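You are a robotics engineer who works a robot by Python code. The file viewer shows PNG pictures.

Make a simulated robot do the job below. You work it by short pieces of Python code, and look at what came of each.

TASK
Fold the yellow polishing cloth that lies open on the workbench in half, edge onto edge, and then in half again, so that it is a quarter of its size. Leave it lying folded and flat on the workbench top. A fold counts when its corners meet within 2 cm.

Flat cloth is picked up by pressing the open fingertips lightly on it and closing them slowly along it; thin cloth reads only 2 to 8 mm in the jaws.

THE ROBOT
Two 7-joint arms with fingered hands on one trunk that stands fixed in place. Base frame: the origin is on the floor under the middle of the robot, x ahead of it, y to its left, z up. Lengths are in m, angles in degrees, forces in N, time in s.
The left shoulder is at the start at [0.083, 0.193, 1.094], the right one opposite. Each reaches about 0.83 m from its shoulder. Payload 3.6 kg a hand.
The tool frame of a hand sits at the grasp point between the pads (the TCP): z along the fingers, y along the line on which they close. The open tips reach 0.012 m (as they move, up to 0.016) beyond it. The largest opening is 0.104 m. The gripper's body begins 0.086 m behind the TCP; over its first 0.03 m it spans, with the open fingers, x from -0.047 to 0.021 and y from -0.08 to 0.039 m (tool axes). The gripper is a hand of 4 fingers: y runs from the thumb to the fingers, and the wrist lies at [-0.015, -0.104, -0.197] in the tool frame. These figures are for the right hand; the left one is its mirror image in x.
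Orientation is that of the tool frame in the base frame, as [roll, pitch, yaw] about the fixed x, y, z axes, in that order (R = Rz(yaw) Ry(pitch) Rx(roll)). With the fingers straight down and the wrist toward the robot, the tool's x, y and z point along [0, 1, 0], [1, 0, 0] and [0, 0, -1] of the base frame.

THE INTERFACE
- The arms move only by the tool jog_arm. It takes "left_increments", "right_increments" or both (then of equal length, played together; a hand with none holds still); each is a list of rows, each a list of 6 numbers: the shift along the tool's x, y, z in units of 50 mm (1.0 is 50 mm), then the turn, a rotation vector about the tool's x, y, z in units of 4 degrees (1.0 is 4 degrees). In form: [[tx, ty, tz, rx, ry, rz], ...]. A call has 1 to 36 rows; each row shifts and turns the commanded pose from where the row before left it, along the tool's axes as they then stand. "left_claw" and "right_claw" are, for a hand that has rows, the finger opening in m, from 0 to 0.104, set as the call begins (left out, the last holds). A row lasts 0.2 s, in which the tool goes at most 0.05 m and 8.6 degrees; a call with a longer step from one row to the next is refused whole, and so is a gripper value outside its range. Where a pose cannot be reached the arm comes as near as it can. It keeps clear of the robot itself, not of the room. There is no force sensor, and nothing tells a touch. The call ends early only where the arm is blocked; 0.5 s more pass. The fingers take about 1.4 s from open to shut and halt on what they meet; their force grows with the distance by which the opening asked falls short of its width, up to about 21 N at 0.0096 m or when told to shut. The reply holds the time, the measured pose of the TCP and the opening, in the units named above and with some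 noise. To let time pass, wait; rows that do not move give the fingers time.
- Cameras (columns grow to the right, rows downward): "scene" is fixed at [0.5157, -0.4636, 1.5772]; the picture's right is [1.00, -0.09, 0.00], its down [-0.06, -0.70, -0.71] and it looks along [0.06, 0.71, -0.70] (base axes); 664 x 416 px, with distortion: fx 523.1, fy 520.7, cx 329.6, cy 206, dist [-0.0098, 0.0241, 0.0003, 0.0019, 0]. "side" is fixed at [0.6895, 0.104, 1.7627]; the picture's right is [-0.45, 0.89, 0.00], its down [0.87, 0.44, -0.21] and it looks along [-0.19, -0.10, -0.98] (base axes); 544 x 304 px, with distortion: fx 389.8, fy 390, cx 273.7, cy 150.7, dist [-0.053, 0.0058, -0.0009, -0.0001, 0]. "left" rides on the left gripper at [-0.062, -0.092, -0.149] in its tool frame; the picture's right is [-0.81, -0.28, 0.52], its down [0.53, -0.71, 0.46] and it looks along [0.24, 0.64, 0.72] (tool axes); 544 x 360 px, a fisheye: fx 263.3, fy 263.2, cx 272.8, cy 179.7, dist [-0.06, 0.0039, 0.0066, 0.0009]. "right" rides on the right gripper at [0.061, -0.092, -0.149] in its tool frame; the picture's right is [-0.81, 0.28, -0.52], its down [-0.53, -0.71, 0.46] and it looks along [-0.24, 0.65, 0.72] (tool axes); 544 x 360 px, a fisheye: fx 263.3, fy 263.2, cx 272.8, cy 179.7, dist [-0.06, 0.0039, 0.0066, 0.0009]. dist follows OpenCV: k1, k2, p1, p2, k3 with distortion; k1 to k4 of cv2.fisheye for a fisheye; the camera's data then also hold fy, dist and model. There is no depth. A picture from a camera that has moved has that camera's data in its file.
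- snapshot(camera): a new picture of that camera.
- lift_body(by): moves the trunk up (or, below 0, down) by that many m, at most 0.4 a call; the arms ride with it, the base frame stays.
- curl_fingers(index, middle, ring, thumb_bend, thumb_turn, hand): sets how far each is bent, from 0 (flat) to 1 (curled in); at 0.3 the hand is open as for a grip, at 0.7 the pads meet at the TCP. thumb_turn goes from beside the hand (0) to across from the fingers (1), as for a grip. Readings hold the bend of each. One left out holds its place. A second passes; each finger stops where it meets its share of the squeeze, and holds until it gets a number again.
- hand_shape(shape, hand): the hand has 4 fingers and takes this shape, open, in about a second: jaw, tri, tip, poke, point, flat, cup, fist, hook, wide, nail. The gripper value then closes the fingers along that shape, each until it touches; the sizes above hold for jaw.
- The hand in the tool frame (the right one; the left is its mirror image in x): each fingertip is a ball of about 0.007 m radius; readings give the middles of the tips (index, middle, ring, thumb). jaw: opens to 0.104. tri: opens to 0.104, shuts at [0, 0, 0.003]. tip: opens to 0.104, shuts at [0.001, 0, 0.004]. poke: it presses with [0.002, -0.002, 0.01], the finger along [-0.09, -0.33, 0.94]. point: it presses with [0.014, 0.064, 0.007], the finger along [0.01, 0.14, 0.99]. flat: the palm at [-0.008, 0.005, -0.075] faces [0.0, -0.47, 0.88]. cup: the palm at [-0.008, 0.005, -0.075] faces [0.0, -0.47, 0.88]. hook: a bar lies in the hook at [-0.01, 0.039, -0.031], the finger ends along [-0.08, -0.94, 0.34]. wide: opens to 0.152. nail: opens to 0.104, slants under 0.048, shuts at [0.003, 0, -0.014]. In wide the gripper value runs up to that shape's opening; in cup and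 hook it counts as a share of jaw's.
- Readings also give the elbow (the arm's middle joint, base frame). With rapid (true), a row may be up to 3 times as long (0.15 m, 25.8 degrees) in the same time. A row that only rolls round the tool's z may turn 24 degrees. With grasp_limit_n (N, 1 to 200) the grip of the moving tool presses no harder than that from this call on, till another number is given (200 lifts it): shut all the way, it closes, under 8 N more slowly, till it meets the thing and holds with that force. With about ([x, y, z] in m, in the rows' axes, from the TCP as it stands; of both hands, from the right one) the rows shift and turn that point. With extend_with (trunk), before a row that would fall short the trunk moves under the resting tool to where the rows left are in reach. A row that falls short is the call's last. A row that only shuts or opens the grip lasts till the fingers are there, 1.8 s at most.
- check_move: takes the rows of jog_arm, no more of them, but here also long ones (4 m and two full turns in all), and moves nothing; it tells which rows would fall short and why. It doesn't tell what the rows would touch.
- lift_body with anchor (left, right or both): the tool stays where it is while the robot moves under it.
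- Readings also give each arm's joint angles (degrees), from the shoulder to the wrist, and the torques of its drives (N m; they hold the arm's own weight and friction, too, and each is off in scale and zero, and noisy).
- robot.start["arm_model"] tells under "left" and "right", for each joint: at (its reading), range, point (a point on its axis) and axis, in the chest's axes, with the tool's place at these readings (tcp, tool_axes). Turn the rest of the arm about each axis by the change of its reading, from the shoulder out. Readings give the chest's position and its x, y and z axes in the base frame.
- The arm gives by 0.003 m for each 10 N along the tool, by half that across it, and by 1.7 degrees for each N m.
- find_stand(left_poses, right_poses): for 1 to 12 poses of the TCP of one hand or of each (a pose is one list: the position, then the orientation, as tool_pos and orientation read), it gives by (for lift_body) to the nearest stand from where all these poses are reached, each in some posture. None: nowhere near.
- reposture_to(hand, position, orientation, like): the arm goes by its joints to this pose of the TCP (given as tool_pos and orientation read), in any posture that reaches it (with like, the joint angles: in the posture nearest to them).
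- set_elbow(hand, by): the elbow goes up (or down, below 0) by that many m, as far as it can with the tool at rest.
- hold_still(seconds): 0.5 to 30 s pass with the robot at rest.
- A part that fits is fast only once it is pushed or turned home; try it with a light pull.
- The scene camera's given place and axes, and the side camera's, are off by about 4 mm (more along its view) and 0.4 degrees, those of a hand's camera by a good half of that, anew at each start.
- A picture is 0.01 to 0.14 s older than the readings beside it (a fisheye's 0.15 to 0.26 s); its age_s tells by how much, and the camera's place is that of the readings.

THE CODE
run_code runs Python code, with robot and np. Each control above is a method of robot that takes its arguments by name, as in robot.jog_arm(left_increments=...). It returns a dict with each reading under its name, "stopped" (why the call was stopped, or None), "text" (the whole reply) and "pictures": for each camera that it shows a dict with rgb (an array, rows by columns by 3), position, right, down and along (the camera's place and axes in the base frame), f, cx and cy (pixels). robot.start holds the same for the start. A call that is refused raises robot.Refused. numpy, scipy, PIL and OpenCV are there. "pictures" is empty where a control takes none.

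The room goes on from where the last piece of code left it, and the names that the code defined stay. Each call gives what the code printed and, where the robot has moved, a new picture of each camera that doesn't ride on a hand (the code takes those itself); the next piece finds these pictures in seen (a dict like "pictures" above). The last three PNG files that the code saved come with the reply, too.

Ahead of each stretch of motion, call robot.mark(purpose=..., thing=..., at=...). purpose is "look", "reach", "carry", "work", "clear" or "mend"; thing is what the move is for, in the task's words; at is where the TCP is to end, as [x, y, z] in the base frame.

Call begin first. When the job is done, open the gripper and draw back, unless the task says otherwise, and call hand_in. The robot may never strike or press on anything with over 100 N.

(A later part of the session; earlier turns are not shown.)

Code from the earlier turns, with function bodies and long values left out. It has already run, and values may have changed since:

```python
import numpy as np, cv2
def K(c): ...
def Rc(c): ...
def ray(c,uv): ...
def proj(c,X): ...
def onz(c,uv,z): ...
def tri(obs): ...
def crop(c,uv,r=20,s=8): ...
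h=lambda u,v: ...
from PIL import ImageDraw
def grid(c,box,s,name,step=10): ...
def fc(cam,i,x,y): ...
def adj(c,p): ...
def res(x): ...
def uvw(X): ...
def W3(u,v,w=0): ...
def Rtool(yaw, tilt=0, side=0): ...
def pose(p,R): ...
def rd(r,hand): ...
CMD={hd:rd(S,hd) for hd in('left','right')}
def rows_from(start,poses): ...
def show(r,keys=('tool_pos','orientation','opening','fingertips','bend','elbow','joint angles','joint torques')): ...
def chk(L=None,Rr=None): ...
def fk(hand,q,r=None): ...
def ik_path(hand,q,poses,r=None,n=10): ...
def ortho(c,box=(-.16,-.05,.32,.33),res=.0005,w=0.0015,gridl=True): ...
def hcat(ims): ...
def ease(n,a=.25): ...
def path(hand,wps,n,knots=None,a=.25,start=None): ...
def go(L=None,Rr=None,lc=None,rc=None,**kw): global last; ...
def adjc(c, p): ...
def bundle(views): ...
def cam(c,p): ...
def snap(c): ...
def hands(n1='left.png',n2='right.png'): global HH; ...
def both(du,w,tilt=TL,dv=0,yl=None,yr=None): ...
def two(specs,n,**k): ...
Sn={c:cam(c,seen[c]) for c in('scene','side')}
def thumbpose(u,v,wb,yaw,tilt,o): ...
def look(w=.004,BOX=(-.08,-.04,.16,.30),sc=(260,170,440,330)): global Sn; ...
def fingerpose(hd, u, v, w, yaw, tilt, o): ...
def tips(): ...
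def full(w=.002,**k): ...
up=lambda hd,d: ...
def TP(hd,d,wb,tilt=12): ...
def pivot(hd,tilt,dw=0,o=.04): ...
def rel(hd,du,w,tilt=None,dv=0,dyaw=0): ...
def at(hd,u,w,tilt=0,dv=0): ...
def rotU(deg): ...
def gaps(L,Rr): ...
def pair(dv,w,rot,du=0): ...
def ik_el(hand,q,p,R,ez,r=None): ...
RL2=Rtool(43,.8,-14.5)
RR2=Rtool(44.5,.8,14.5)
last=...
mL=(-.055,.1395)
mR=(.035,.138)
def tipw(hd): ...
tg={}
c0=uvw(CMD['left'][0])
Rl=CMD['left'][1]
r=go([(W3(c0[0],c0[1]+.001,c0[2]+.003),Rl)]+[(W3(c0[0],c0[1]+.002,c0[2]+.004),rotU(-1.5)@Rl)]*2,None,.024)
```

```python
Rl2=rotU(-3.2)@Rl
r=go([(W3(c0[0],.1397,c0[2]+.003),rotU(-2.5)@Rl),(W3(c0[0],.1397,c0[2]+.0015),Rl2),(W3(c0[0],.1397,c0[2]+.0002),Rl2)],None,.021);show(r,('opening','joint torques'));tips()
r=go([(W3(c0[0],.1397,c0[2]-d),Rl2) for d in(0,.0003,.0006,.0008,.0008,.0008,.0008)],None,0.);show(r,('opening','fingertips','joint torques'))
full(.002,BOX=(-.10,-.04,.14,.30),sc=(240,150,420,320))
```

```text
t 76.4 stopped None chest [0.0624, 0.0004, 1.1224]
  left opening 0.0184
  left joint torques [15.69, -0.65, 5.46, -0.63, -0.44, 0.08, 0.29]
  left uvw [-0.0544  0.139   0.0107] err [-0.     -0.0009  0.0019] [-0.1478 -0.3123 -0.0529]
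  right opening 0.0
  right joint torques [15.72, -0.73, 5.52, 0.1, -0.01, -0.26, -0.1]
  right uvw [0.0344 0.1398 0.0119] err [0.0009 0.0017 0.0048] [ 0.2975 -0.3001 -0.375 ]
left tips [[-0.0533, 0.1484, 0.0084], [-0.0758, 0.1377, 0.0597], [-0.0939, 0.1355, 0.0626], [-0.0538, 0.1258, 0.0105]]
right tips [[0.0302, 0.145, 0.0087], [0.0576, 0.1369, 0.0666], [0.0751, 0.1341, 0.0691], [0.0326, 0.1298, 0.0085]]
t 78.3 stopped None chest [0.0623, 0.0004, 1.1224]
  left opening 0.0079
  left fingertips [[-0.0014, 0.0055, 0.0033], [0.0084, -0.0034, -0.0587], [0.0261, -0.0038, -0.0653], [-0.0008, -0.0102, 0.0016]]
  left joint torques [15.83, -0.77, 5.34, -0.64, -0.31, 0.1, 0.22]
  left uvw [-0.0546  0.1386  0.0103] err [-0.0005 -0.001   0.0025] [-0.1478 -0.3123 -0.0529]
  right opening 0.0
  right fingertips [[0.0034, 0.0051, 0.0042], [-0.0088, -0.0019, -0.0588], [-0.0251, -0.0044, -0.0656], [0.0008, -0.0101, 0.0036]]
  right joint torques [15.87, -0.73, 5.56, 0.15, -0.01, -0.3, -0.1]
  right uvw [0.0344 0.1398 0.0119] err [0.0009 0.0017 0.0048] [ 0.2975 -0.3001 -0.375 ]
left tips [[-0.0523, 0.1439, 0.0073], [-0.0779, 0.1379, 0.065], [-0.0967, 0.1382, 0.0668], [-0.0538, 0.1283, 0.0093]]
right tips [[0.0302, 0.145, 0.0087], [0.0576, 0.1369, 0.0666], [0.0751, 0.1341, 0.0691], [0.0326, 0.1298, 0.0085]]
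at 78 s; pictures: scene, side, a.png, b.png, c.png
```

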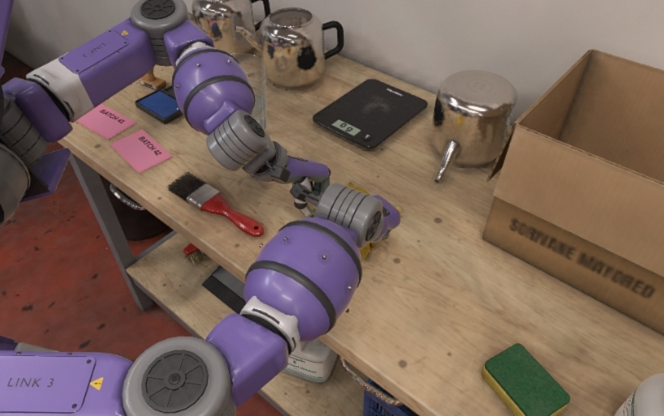

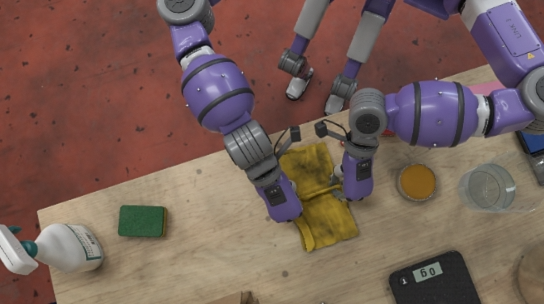

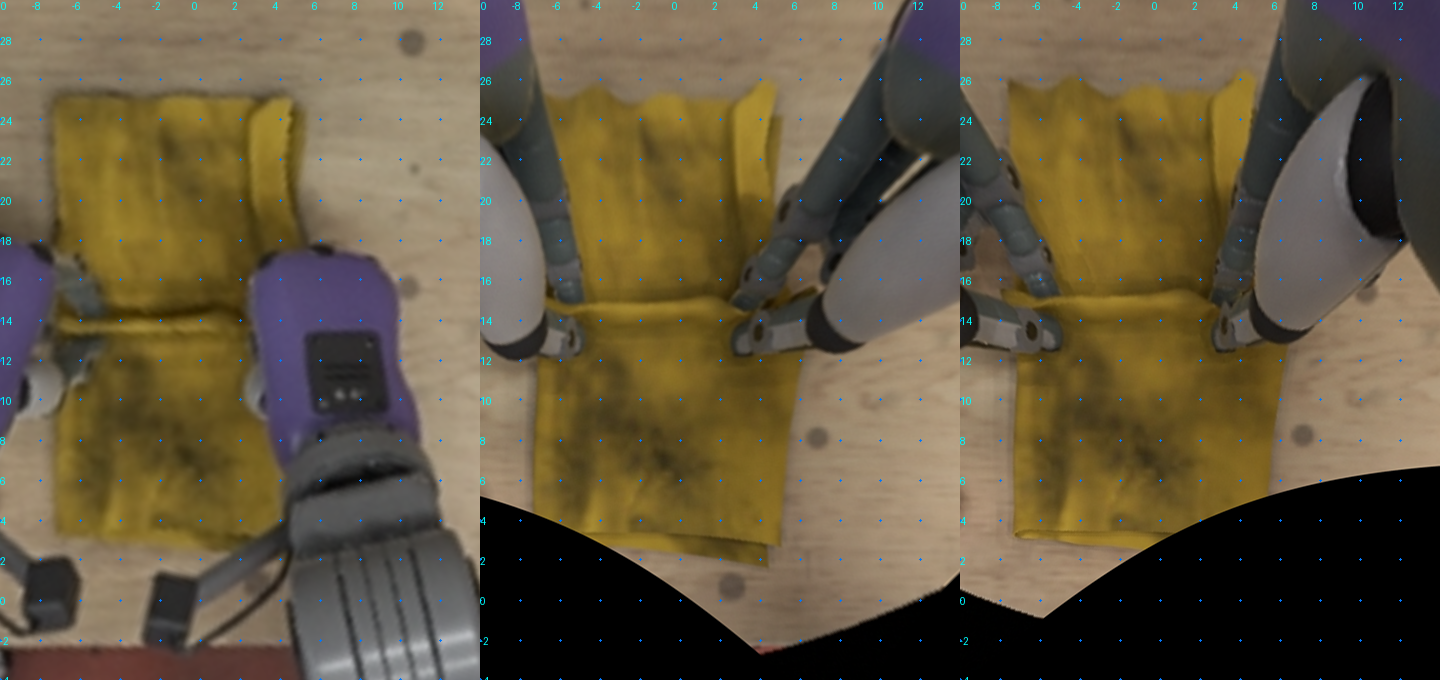

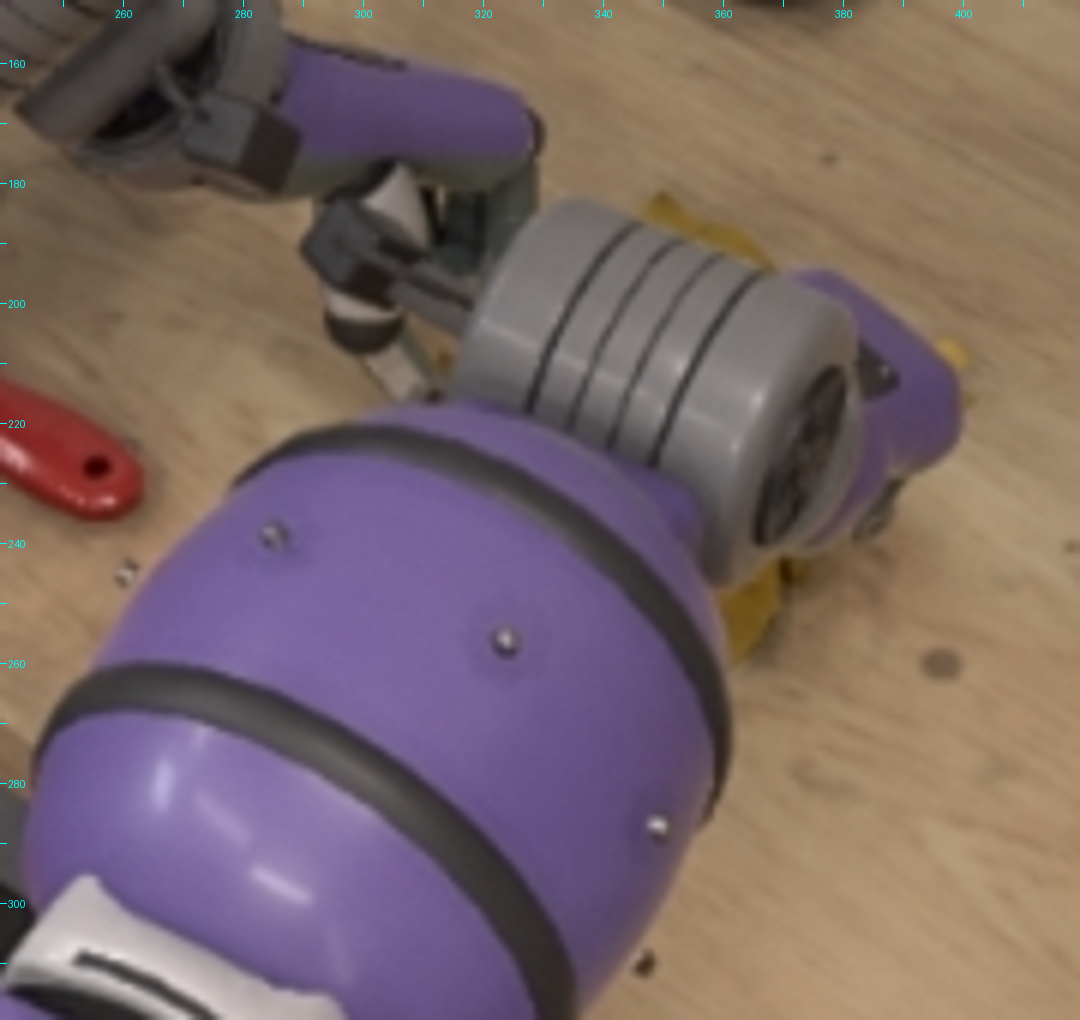

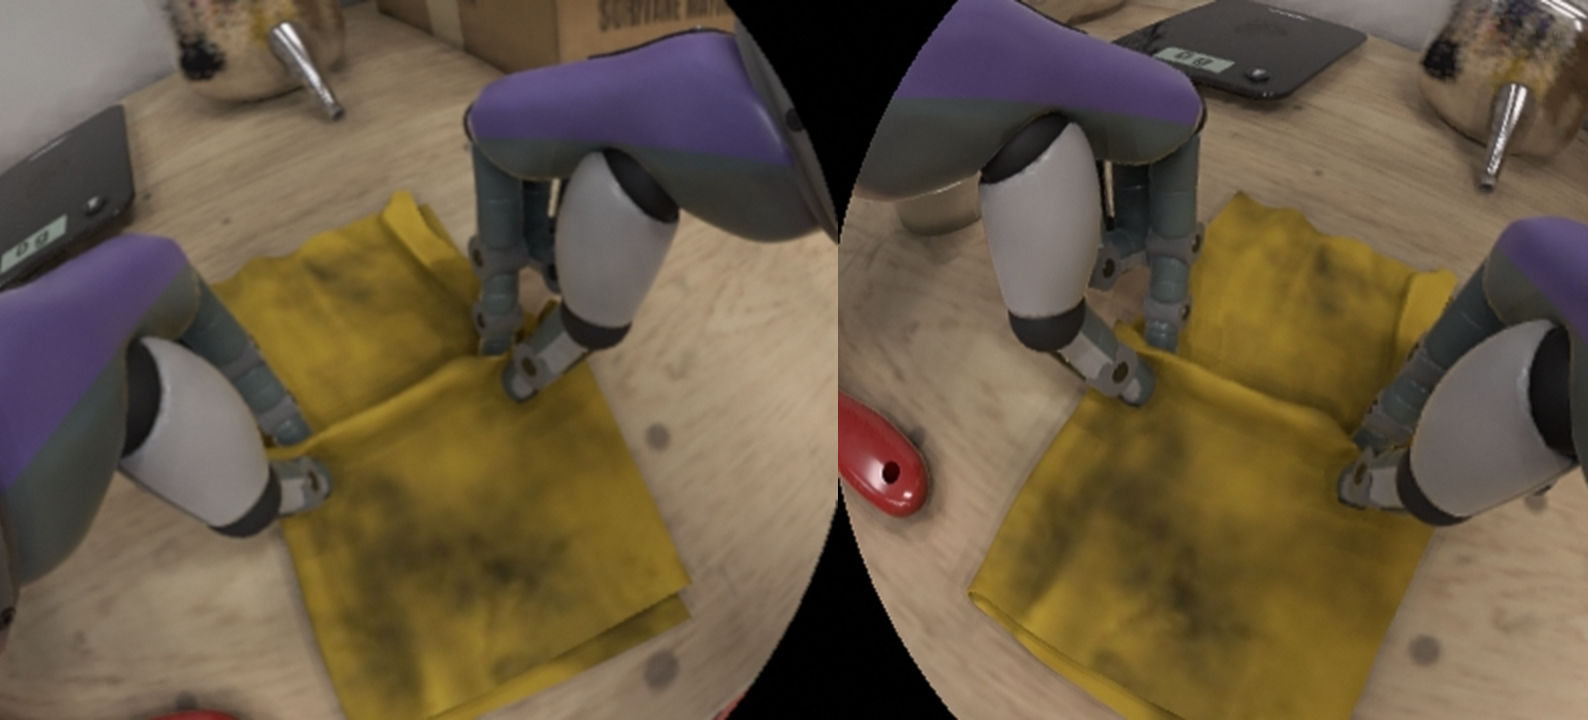

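```python
B_=(-.09,0,.08,.27)
hcat([ortho(c,B_,res=.00033,w=.002) for c in(Sn['side'],HH['left'],HH['right'])]).save('a.png')
def cr(c,uv,r=22,s=9):
    u,v=[int(round(t)) for t in uv];im=crop(c,uv,r,s);d=ImageDraw.Draw(im);d.text((2,2),f'{u-r},{v-r} x{s}',fill=(0,255,255));return im
hcat([cr(HH['left'],(466,298)),cr(HH['left'],(330,102)),cr(HH['right'],(300,142)),cr(Sn['side'],proj(Sn['side'],W3(.045,.245)))]).save('b.png')
```

```text
at 78 s; pictures: a.png, b.png
```

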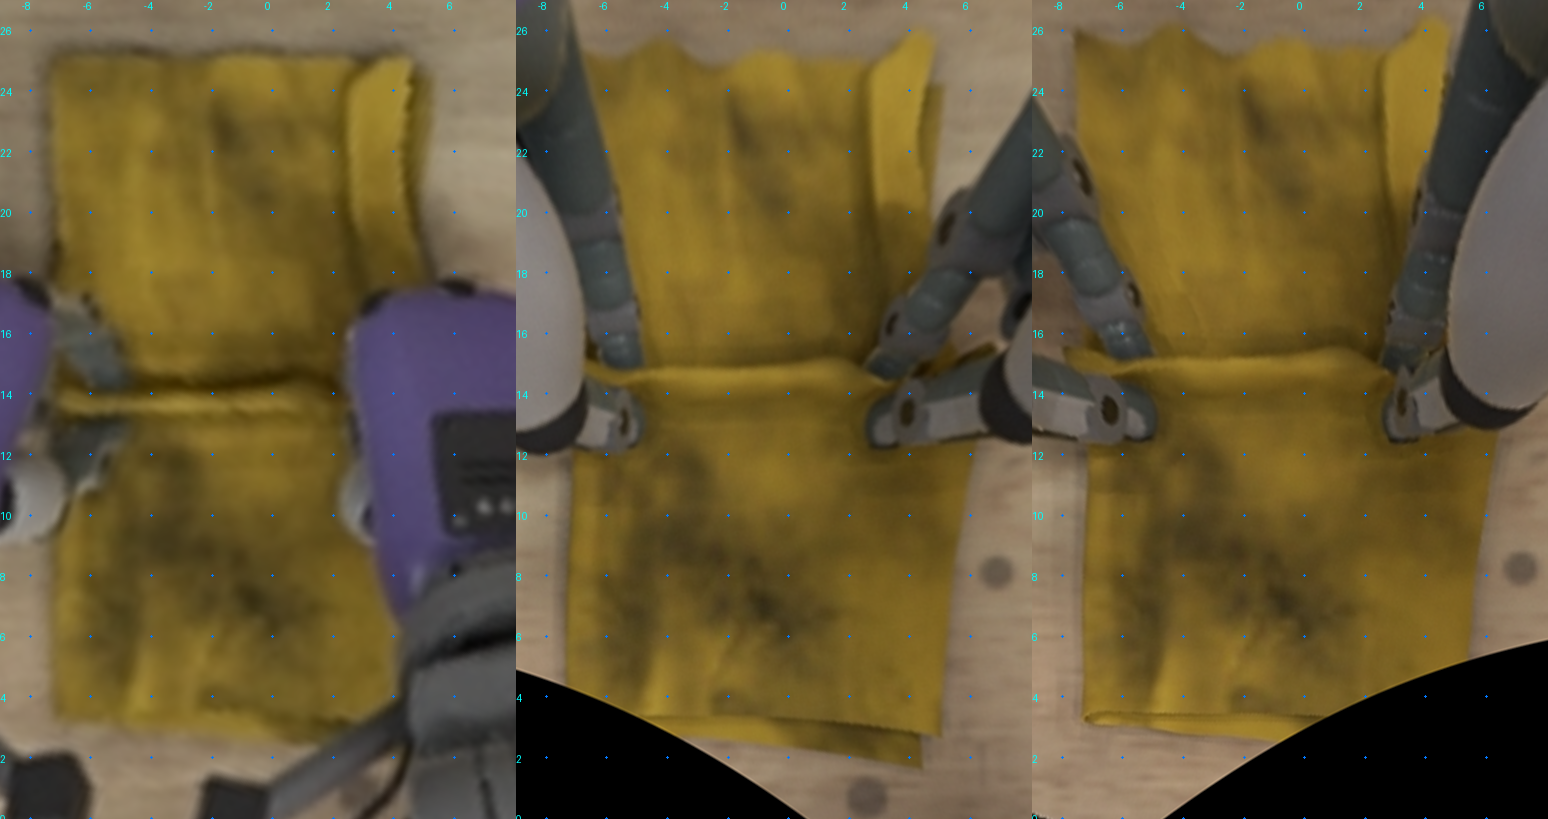

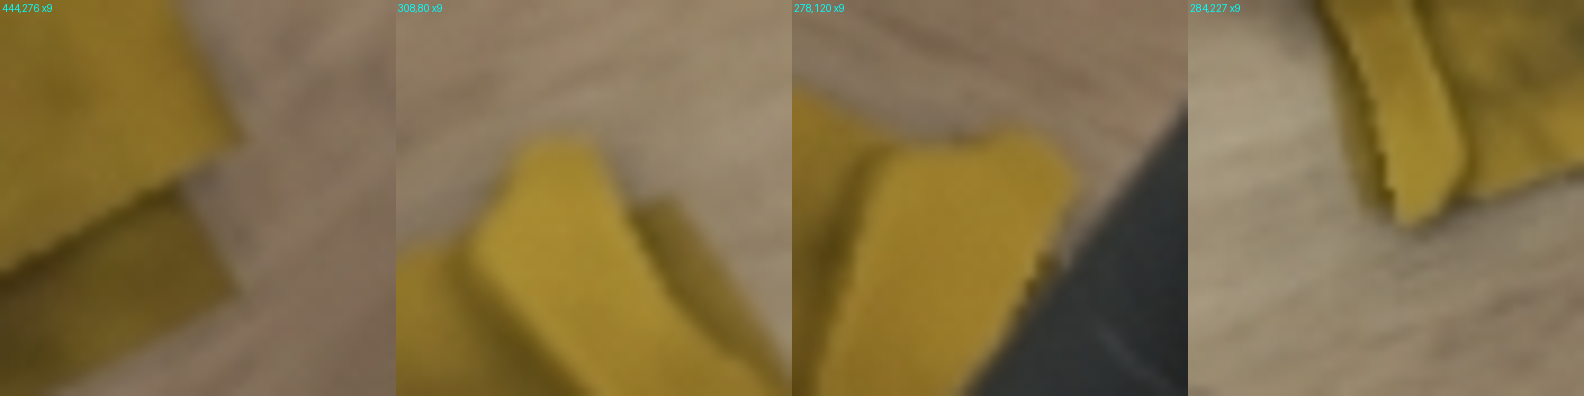

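```python
b2={hd:(uvw(CMD[hd][0]),CMD[hd][1]) for hd in CMD}
RB={'left':rotU(3.2)@CMD['left'][1],'right':CMD['right'][1]}
def P2(hd,dv,w,rot,du=0):
    b=b2[hd][0];return W3(b[0]+du,b[1]+dv,w+(.001 if hd=='left' else -.001)),rotU(rot)@RB[hd]
def two2(specs,n,**k): return [path(hd,[P2(hd,*s) for s in specs],n,**k) for hd in('left','right')]
for dv in(.03,.04):
    L,Rr=two2([(0,.045,0),(dv*.7,.12,7),(dv,.14,12),(dv-.015,.118,14),(-.04,.06,22),(-.10,.022,30)],30);print(chk(L,Rr).split('\nleft fingertips')[0])
L,Rr=two2([(.001,.045,1)],5,a=.4)
robot.mark(purpose='work',thing='fold the yellow polishing cloth in half again',at=[float(x) for x in P2('left',-.10,.02,30)[0]])
r=go(L,Rr);show(r,('opening','fingertips'));full(.002,BOX=(-.10,-.04,.14,.30),sc=(240,150,420,320))
```

```text
every row is in reach
every row is in reach
t 79.7 stopped None chest [0.0632, 0.0004, 1.1211]
  left opening 0.0072
  left fingertips [[-0.0014, 0.0055, 0.0033], [0.0084, -0.0034, -0.0587], [0.0261, -0.0038, -0.0653], [-0.001, -0.0085, 0.0028]]
  left uvw [-0.0545  0.1413  0.0473] err [0.0008 0.0001 0.0013] [-0.0363 -0.0211 -0.1999]
  right opening 0.0
  right fingertips [[0.0034, 0.0051, 0.0042], [-0.0088, -0.0019, -0.0588], [-0.0251, -0.0044, -0.0656], [0.0008, -0.0101, 0.0036]]
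  right uvw [0.0347 0.1396 0.0461] err [0.0002 0.0007 0.0021] [ 0.3503  0.0679 -0.3758]
left tips [[-0.0522, 0.1468, 0.0446], [-0.0775, 0.1368, 0.1019], [-0.0963, 0.1369, 0.1038], [-0.0531, 0.1328, 0.0446]]
right tips [[0.0304, 0.1449, 0.043], [0.0581, 0.136, 0.1006], [0.0756, 0.1331, 0.103], [0.0328, 0.1296, 0.0426]]
at 80 s; pictures: scene, side, a.png, b.png, c.png
```

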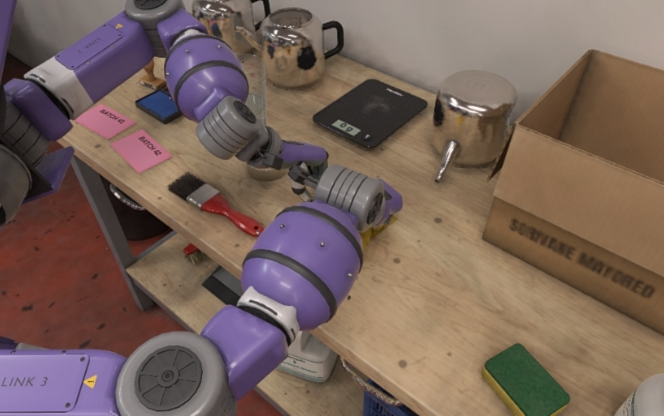

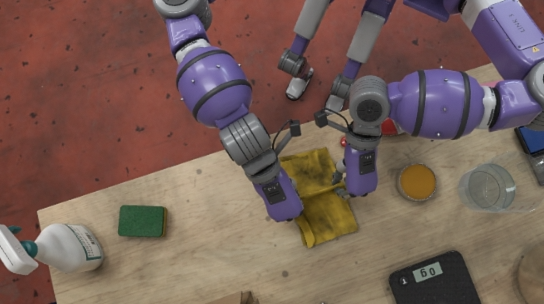

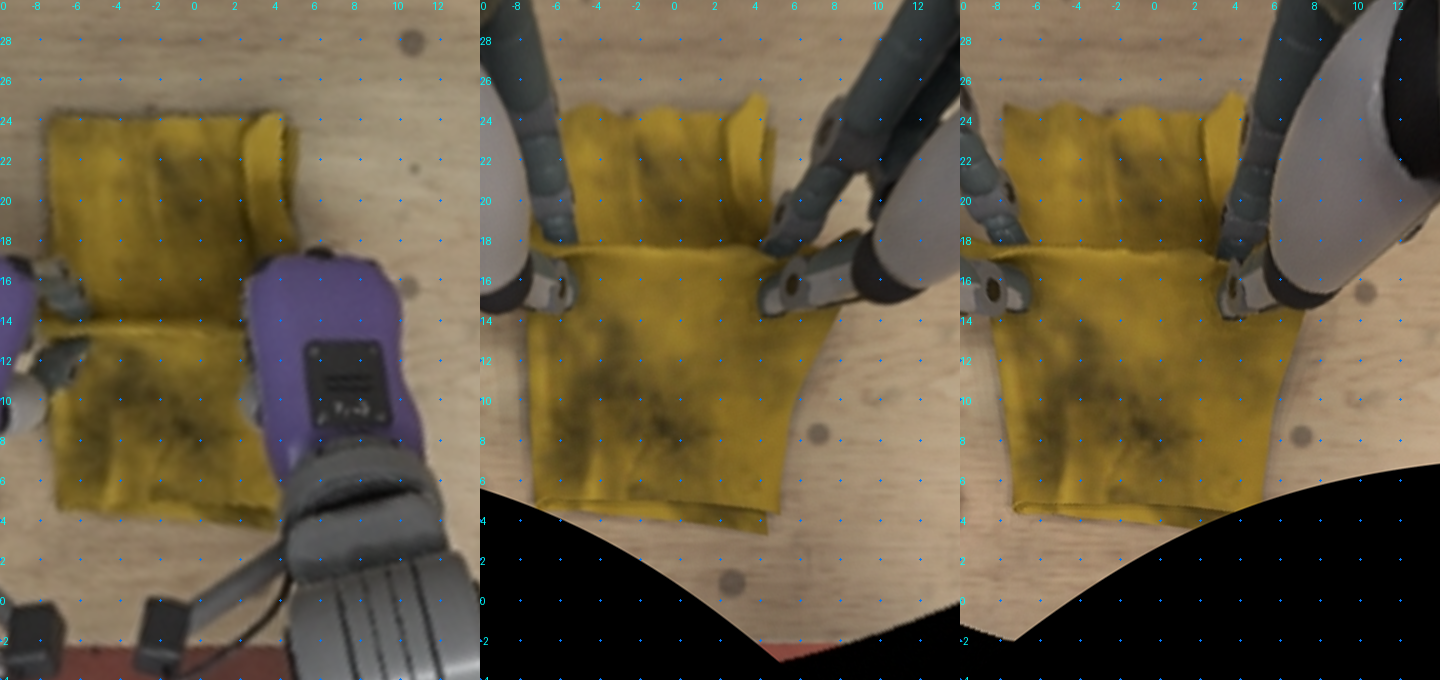

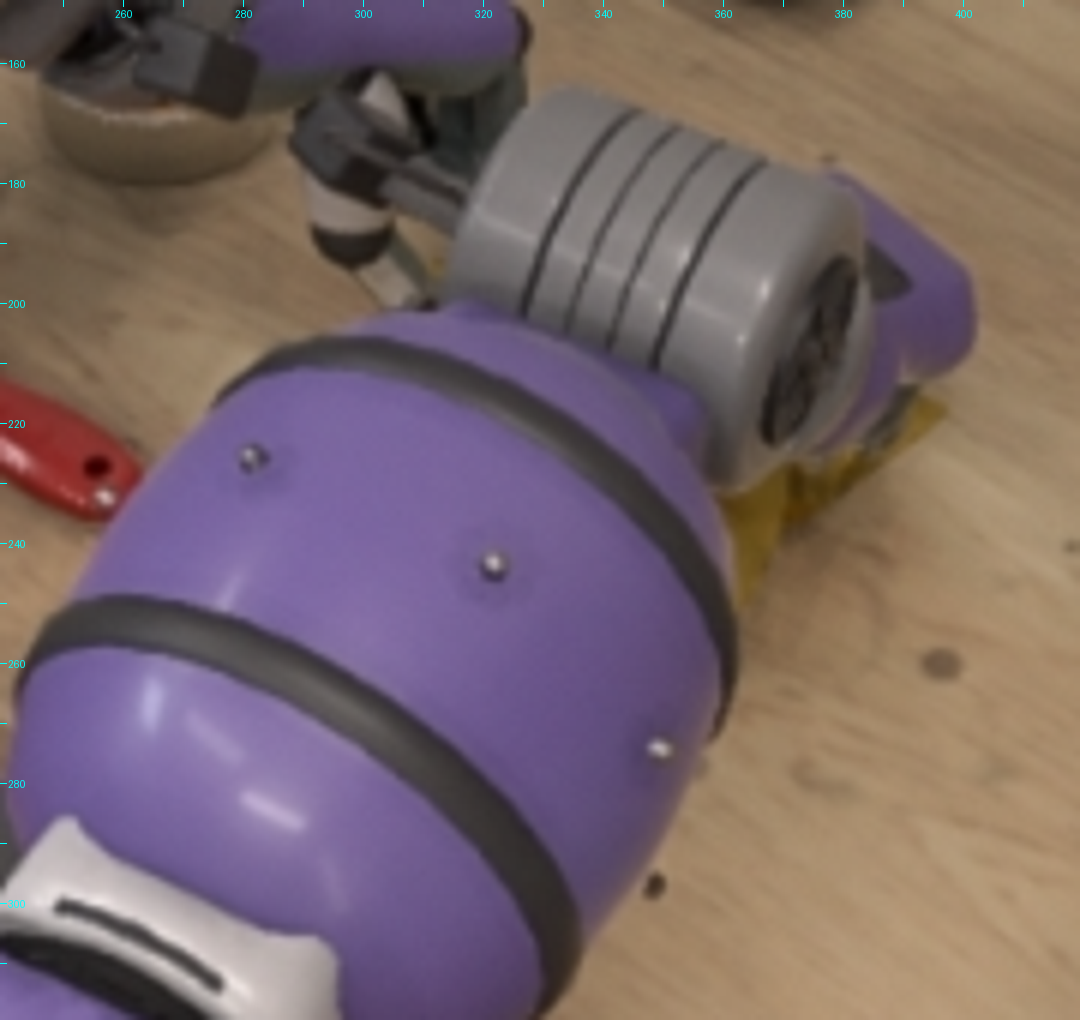

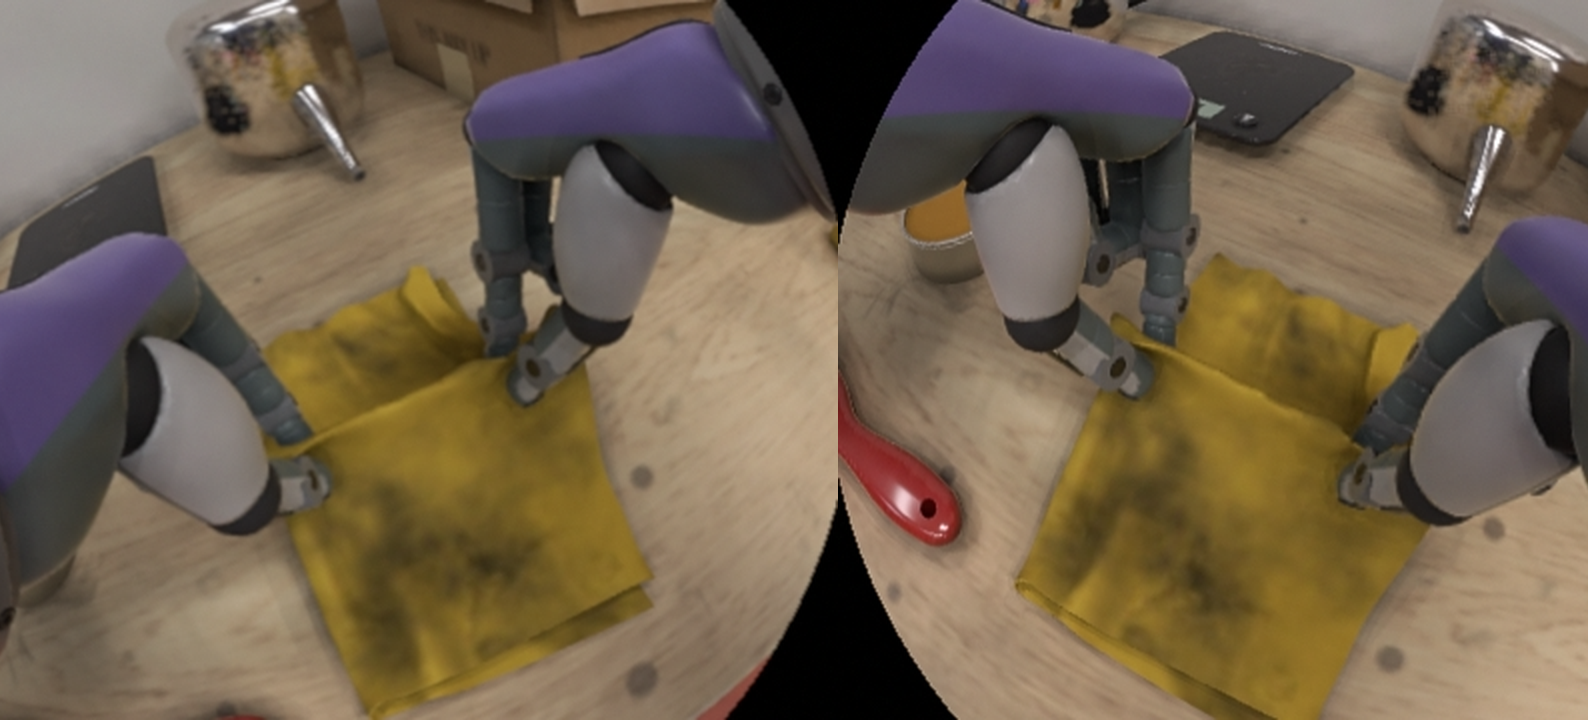

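```python
L,Rr=two2([(.012,.10,4),(.04,.14,9)],9,a=.35)
t=chk(L,Rr);print(t.split('\nleft fingertips')[0])
if t.startswith('every row'):
    r=go(L,Rr);show(r,('opening','elbow'));full(.002,BOX=(-.10,-.04,.14,.30),sc=(240,120,440,300))
```

```text
every row is in reach
t 82.0 stopped None chest [0.0619, -0.0001, 1.123]
  left opening 0.0072
  left elbow [0.2792, 0.4157, 1.2078]
  left uvw [-0.0545  0.1794  0.1416] err [ 0.0001 -0.0005  0.0006] [ 0.0167 -0.3038 -0.3067]
  right opening 0.0
  right elbow [0.3918, -0.2046, 1.1468]
  right uvw [0.0349 0.1789 0.1421] err [0.0005 0.0007 0.0031] [ 0.2461 -0.0819 -0.2491]
left tips [[-0.0524, 0.1863, 0.1404], [-0.0777, 0.1672, 0.1949], [-0.0965, 0.1671, 0.1968], [-0.0531, 0.1714, 0.1377]]
right tips [[0.0306, 0.1845, 0.1398], [0.0582, 0.1676, 0.1957], [0.0756, 0.1645, 0.1977], [0.0331, 0.1695, 0.1372]]
at 83 s; pictures: scene, side, a.png, b.png, c.png
```

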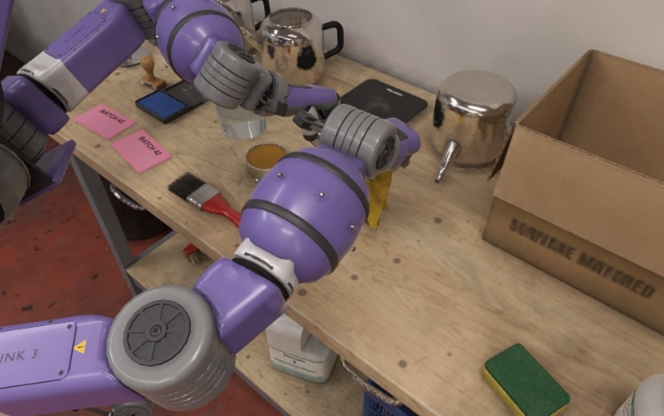

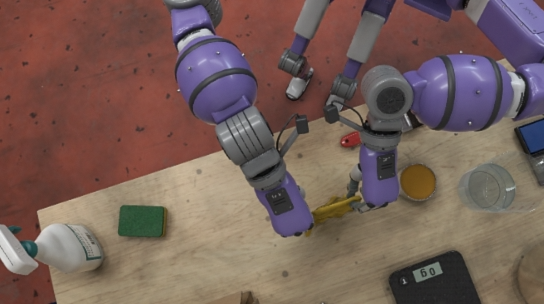

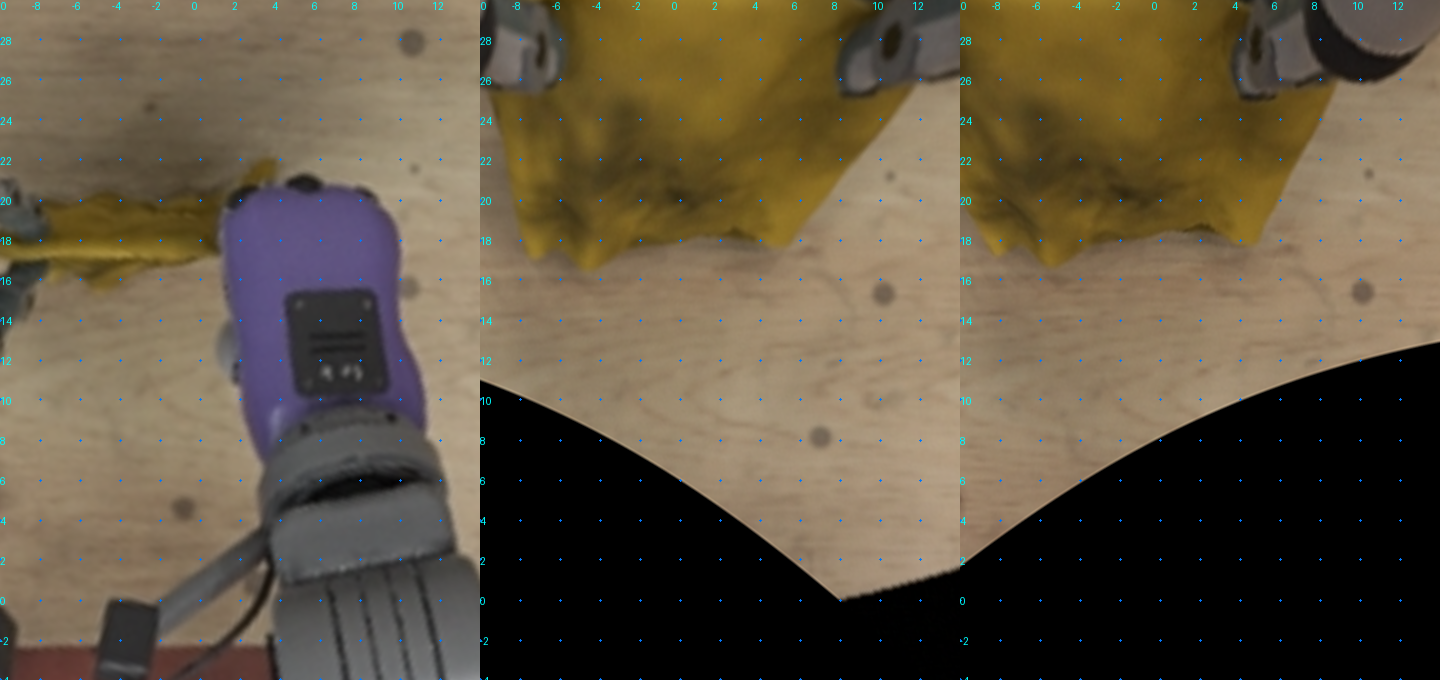

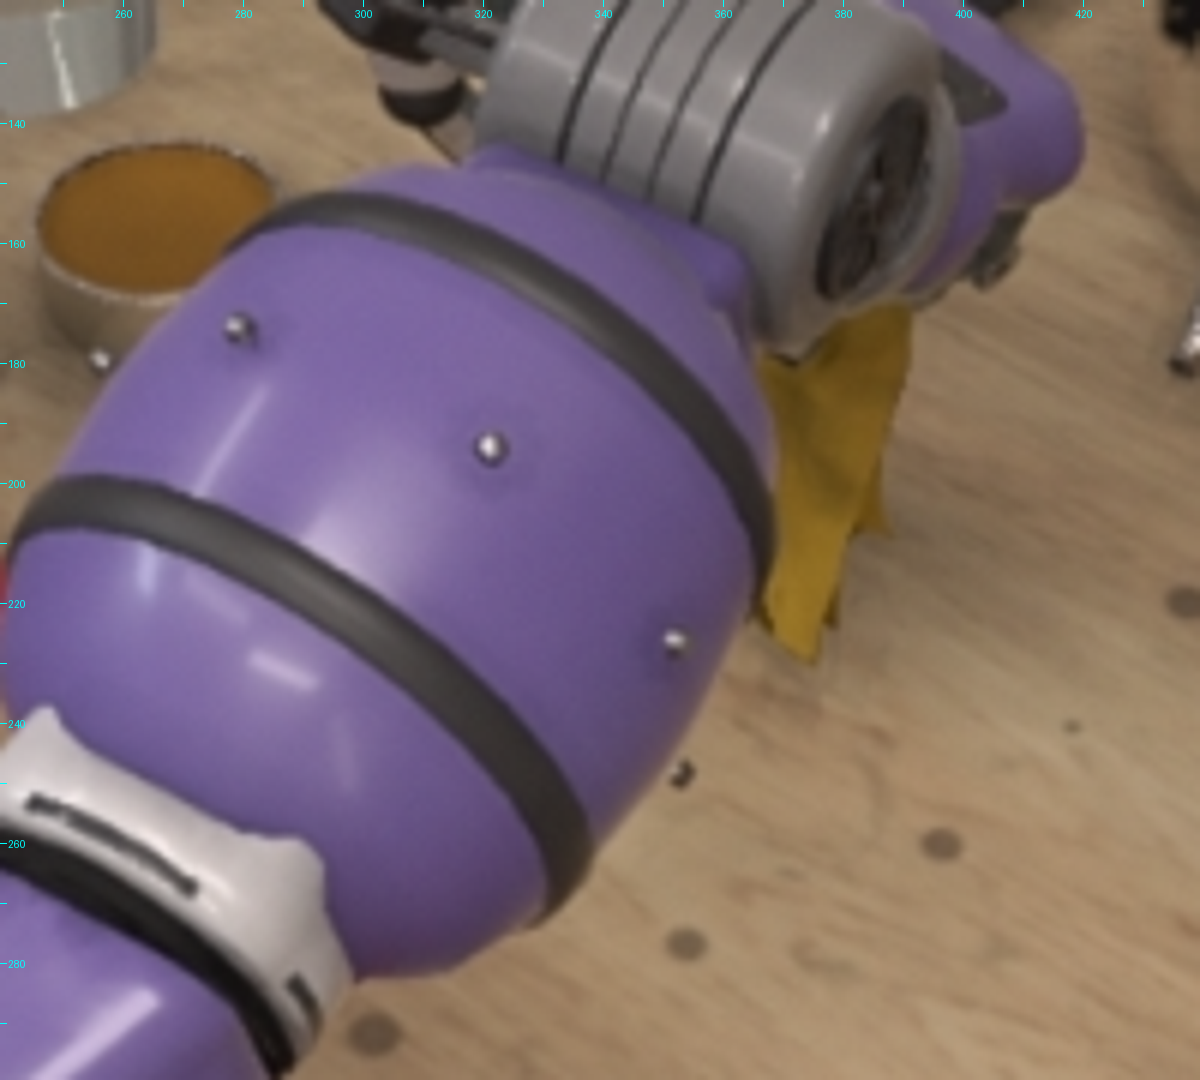

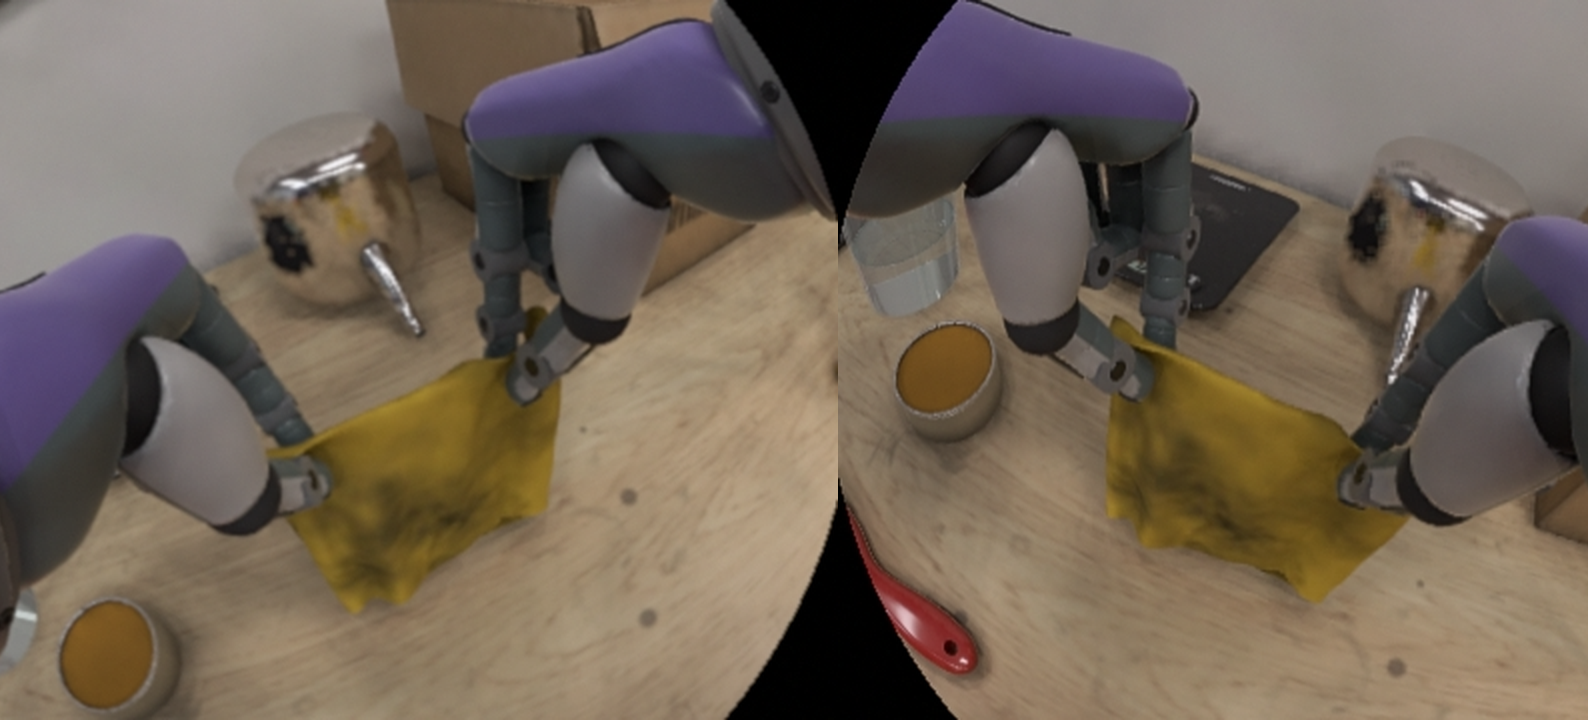

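```python
for rot in(38,32):
    L,Rr=two2([(.015,.124,12),(-.02,.098,17),(-.065,.058,rot*.75),(-.098,.024,rot)],15,a=.25)
    t=chk(L,Rr);print(rot,t)
    if t.startswith('every row'): break
for hd,pp in(('left',L),('right',Rr)):
    o=ik_path(hd,last[hd+'_joint angles'],[pp[7],pp[-1]],last,n=4)[-1];print(hd,np.round(o[0]),uvw(o[1]),uvw(o[2]))
    p,R=pp[-1];print('cam',uvw(p+R@[-.062 if hd=='left' else .061,-.092,-.149]))
if t.startswith('every row'):
    r=go(L,Rr);show(r,('opening','elbow','joint torques'));full(.004,BOX=(-.10,-.04,.14,.24),sc=(240,150,420,320))
```

```text
38 left hand would fall short: row 15 (row 15: joint 6, 7 at its end (1 is at the shoulder); short by 0.003 m and 1.0 degrees; another posture of the arm reaches the last pose; with extend_with the robot looks for a place from which the rows are in reach)
left fingertips at the last pose, as now bent (base frame): [[0.479, 0.116, 0.931], [0.43, 0.103, 0.969], [0.416, 0.115, 0.97], [0.469, 0.107, 0.921]]
right fingertips at the last pose, as now bent (base frame): [[0.536, 0.056, 0.927], [0.526, 0.007, 0.969], [0.535, -0.008, 0.97], [0.529, 0.046, 0.918]]
32 every row is in reach
left fingertips at the last pose, as now bent (base frame): [[0.479, 0.116, 0.93], [0.433, 0.106, 0.973], [0.419, 0.118, 0.974], [0.468, 0.107, 0.922]]
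right fingertips at the last pose, as now bent (base frame): [[0.536, 0.056, 0.927], [0.529, 0.01, 0.972], [0.538, -0.005, 0.973], [0.528, 0.046, 0.919]]
left [ 145.   11. -130.  136.   51. -115.  167.] [-0.21    0.0553  0.3146] [-0.122  -0.1462  0.1263]
cam [-0.035  -0.1229  0.1087]
right [  98.   43.  -77.  113. -131.   25. -141.] [ 0.1824 -0.4255  0.1164] [ 0.0978 -0.1487  0.1253]
cam [ 0.0123 -0.1228  0.1089]
t 86.7 stopped None chest [0.0618, -0.0001, 1.1232]
  left opening 0.0071
  left elbow [0.373, 0.234, 1.2171]
  left joint torques [15.07, 1.37, 3.43, -0.49, -0.28, -0.6, 0.34]
  left uvw [-0.0529  0.0415  0.0257] err [ 0.0013 -0.0016  0.0007] [-0.0117 -0.0538  0.0323]
  right opening 0.0
  right elbow [0.3143, -0.3828, 1.0284]
  right joint torques [14.31, 1.01, 7.5, 1.59, -0.07, -0.9, -0.05]
  right uvw [0.0343 0.0418 0.0251] err [0.0008 0.0018 0.0021] [ 0.2398  0.0505 -0.1845]
left tips [[-0.0509, 0.0483, 0.0272], [-0.0759, 0.0094, 0.0701], [-0.0947, 0.0085, 0.0718], [-0.0515, 0.0357, 0.019]]
right tips [[0.03, 0.0479, 0.0252], [0.0575, 0.0106, 0.0701], [0.075, 0.007, 0.0707], [0.0324, 0.0351, 0.0169]]
at 87 s; pictures: scene, side, a.png, b.png, c.png
```

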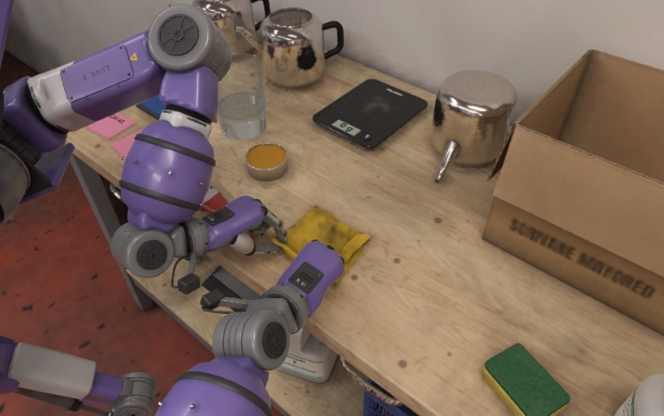

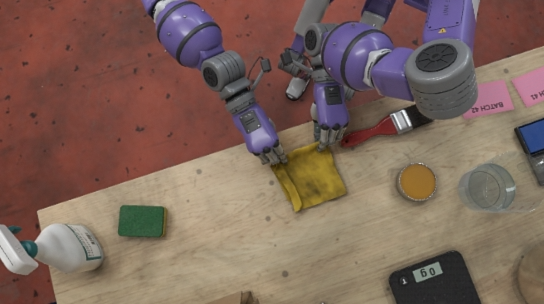

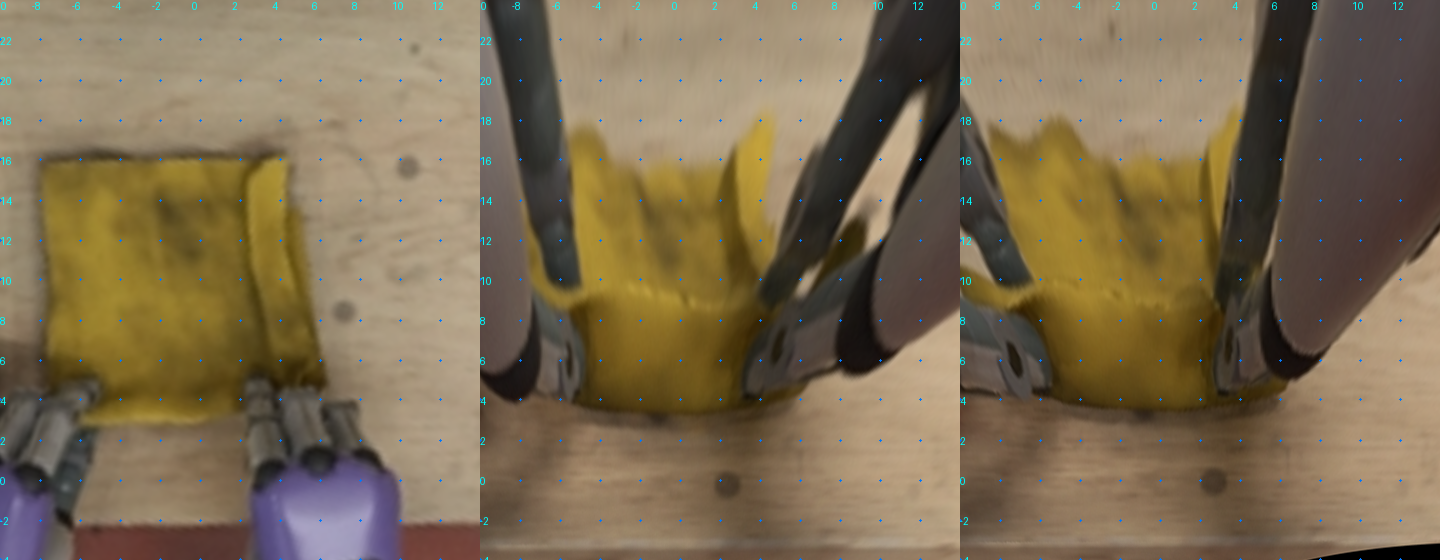

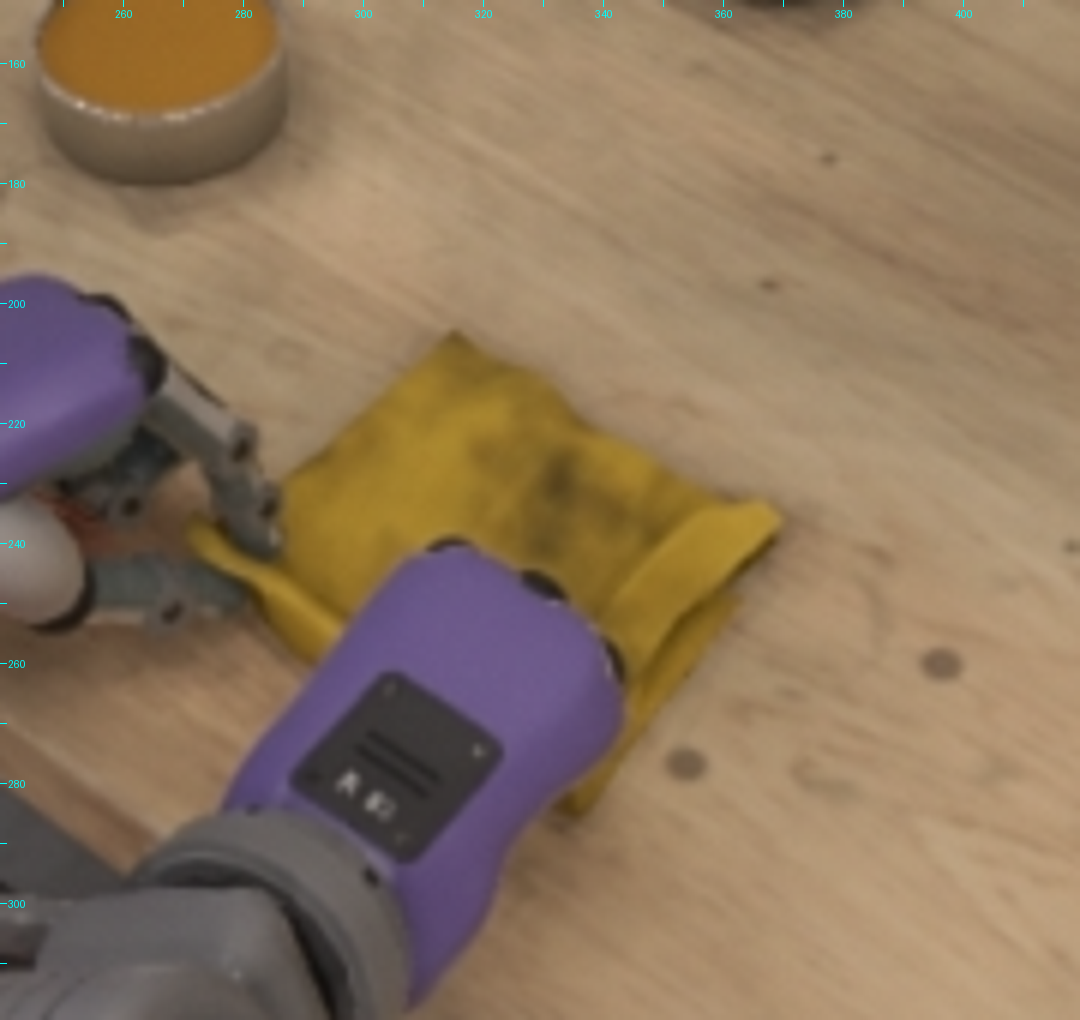

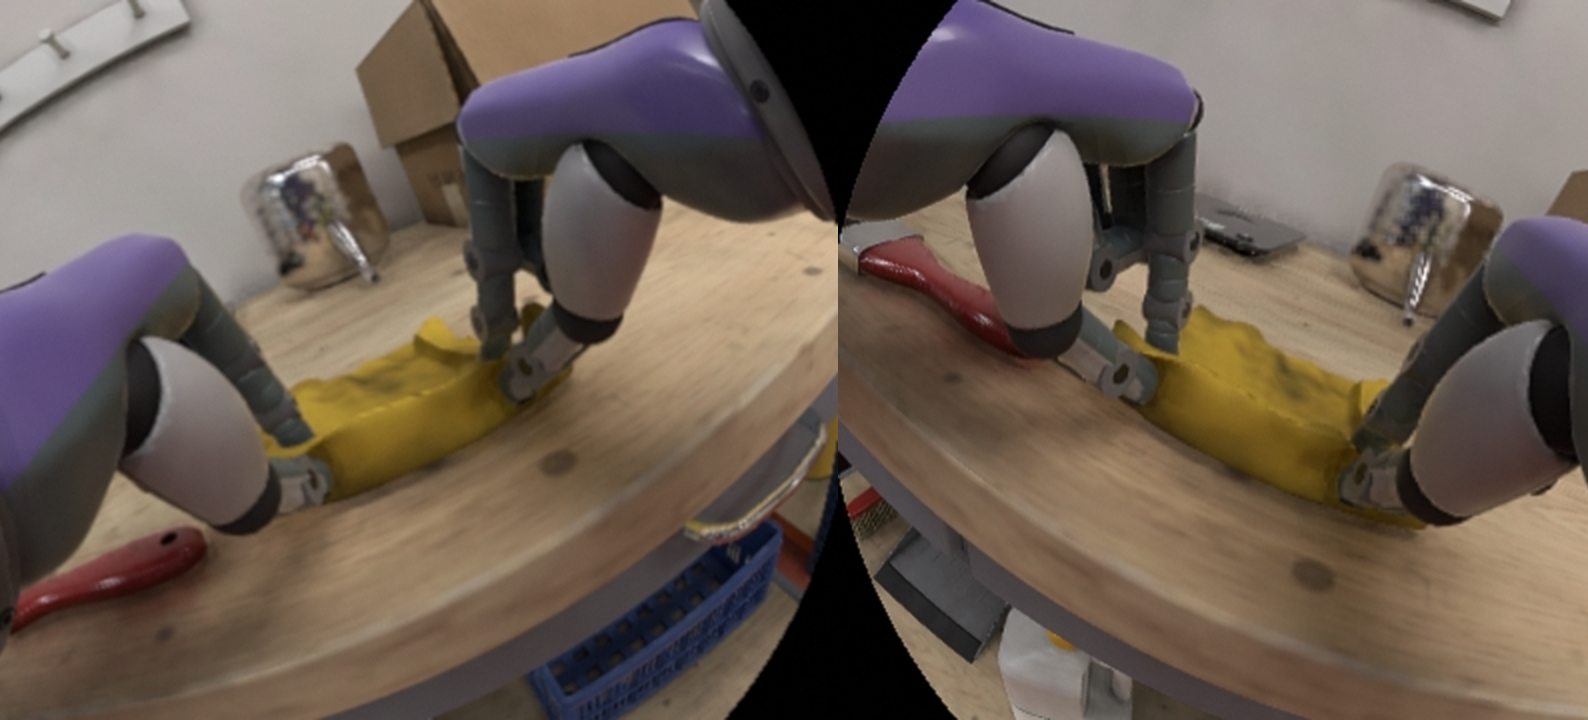

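```python
for dv,rot in((-.12,32),(-.12,28),(-.12,24),(-.127,24),(-.127,20)):
    L,Rr=two2([(dv,.019,rot)],5,a=.4);print(dv,rot,chk(L,Rr).split('\nleft fingertips')[0])
print(last['left_joint angles'])
for n,o in {'D':[(Sn['scene'],(369,236)),(Sn['side'],proj(Sn['side'],W3(.043,.161,.004)))],'A':[(Sn['scene'],(363,249.5)),(Sn['side'],proj(Sn['side'],W3(.05,.137,.004)))]}.items():
    X,e=tri(o);print(n,uvw(X),e)
grid(Sn['side'],(260,130,360,225),10,'a.png');grid(Sn['scene'],(265,195,385,295),9,'b.png')
```

```text
-0.12 32 every row is in reach
-0.12 28 every row is in reach
-0.12 24 every row is in reach
-0.127 24 every row is in reach
-0.127 20 every row is in reach
[144.9, 11.4, -129.3, 135.6, 51.1, -115.1, 167.3]
D [0.0431 0.1611 0.0103] [array([0.2, 0.1]), array([ 0.1, -0.1])]
A [0.0495 0.1367 0.0017] [array([0.2, 0.1]), array([ 0.1, -0.1])]
at 87 s; pictures: scene, side, a.png, b.png
```

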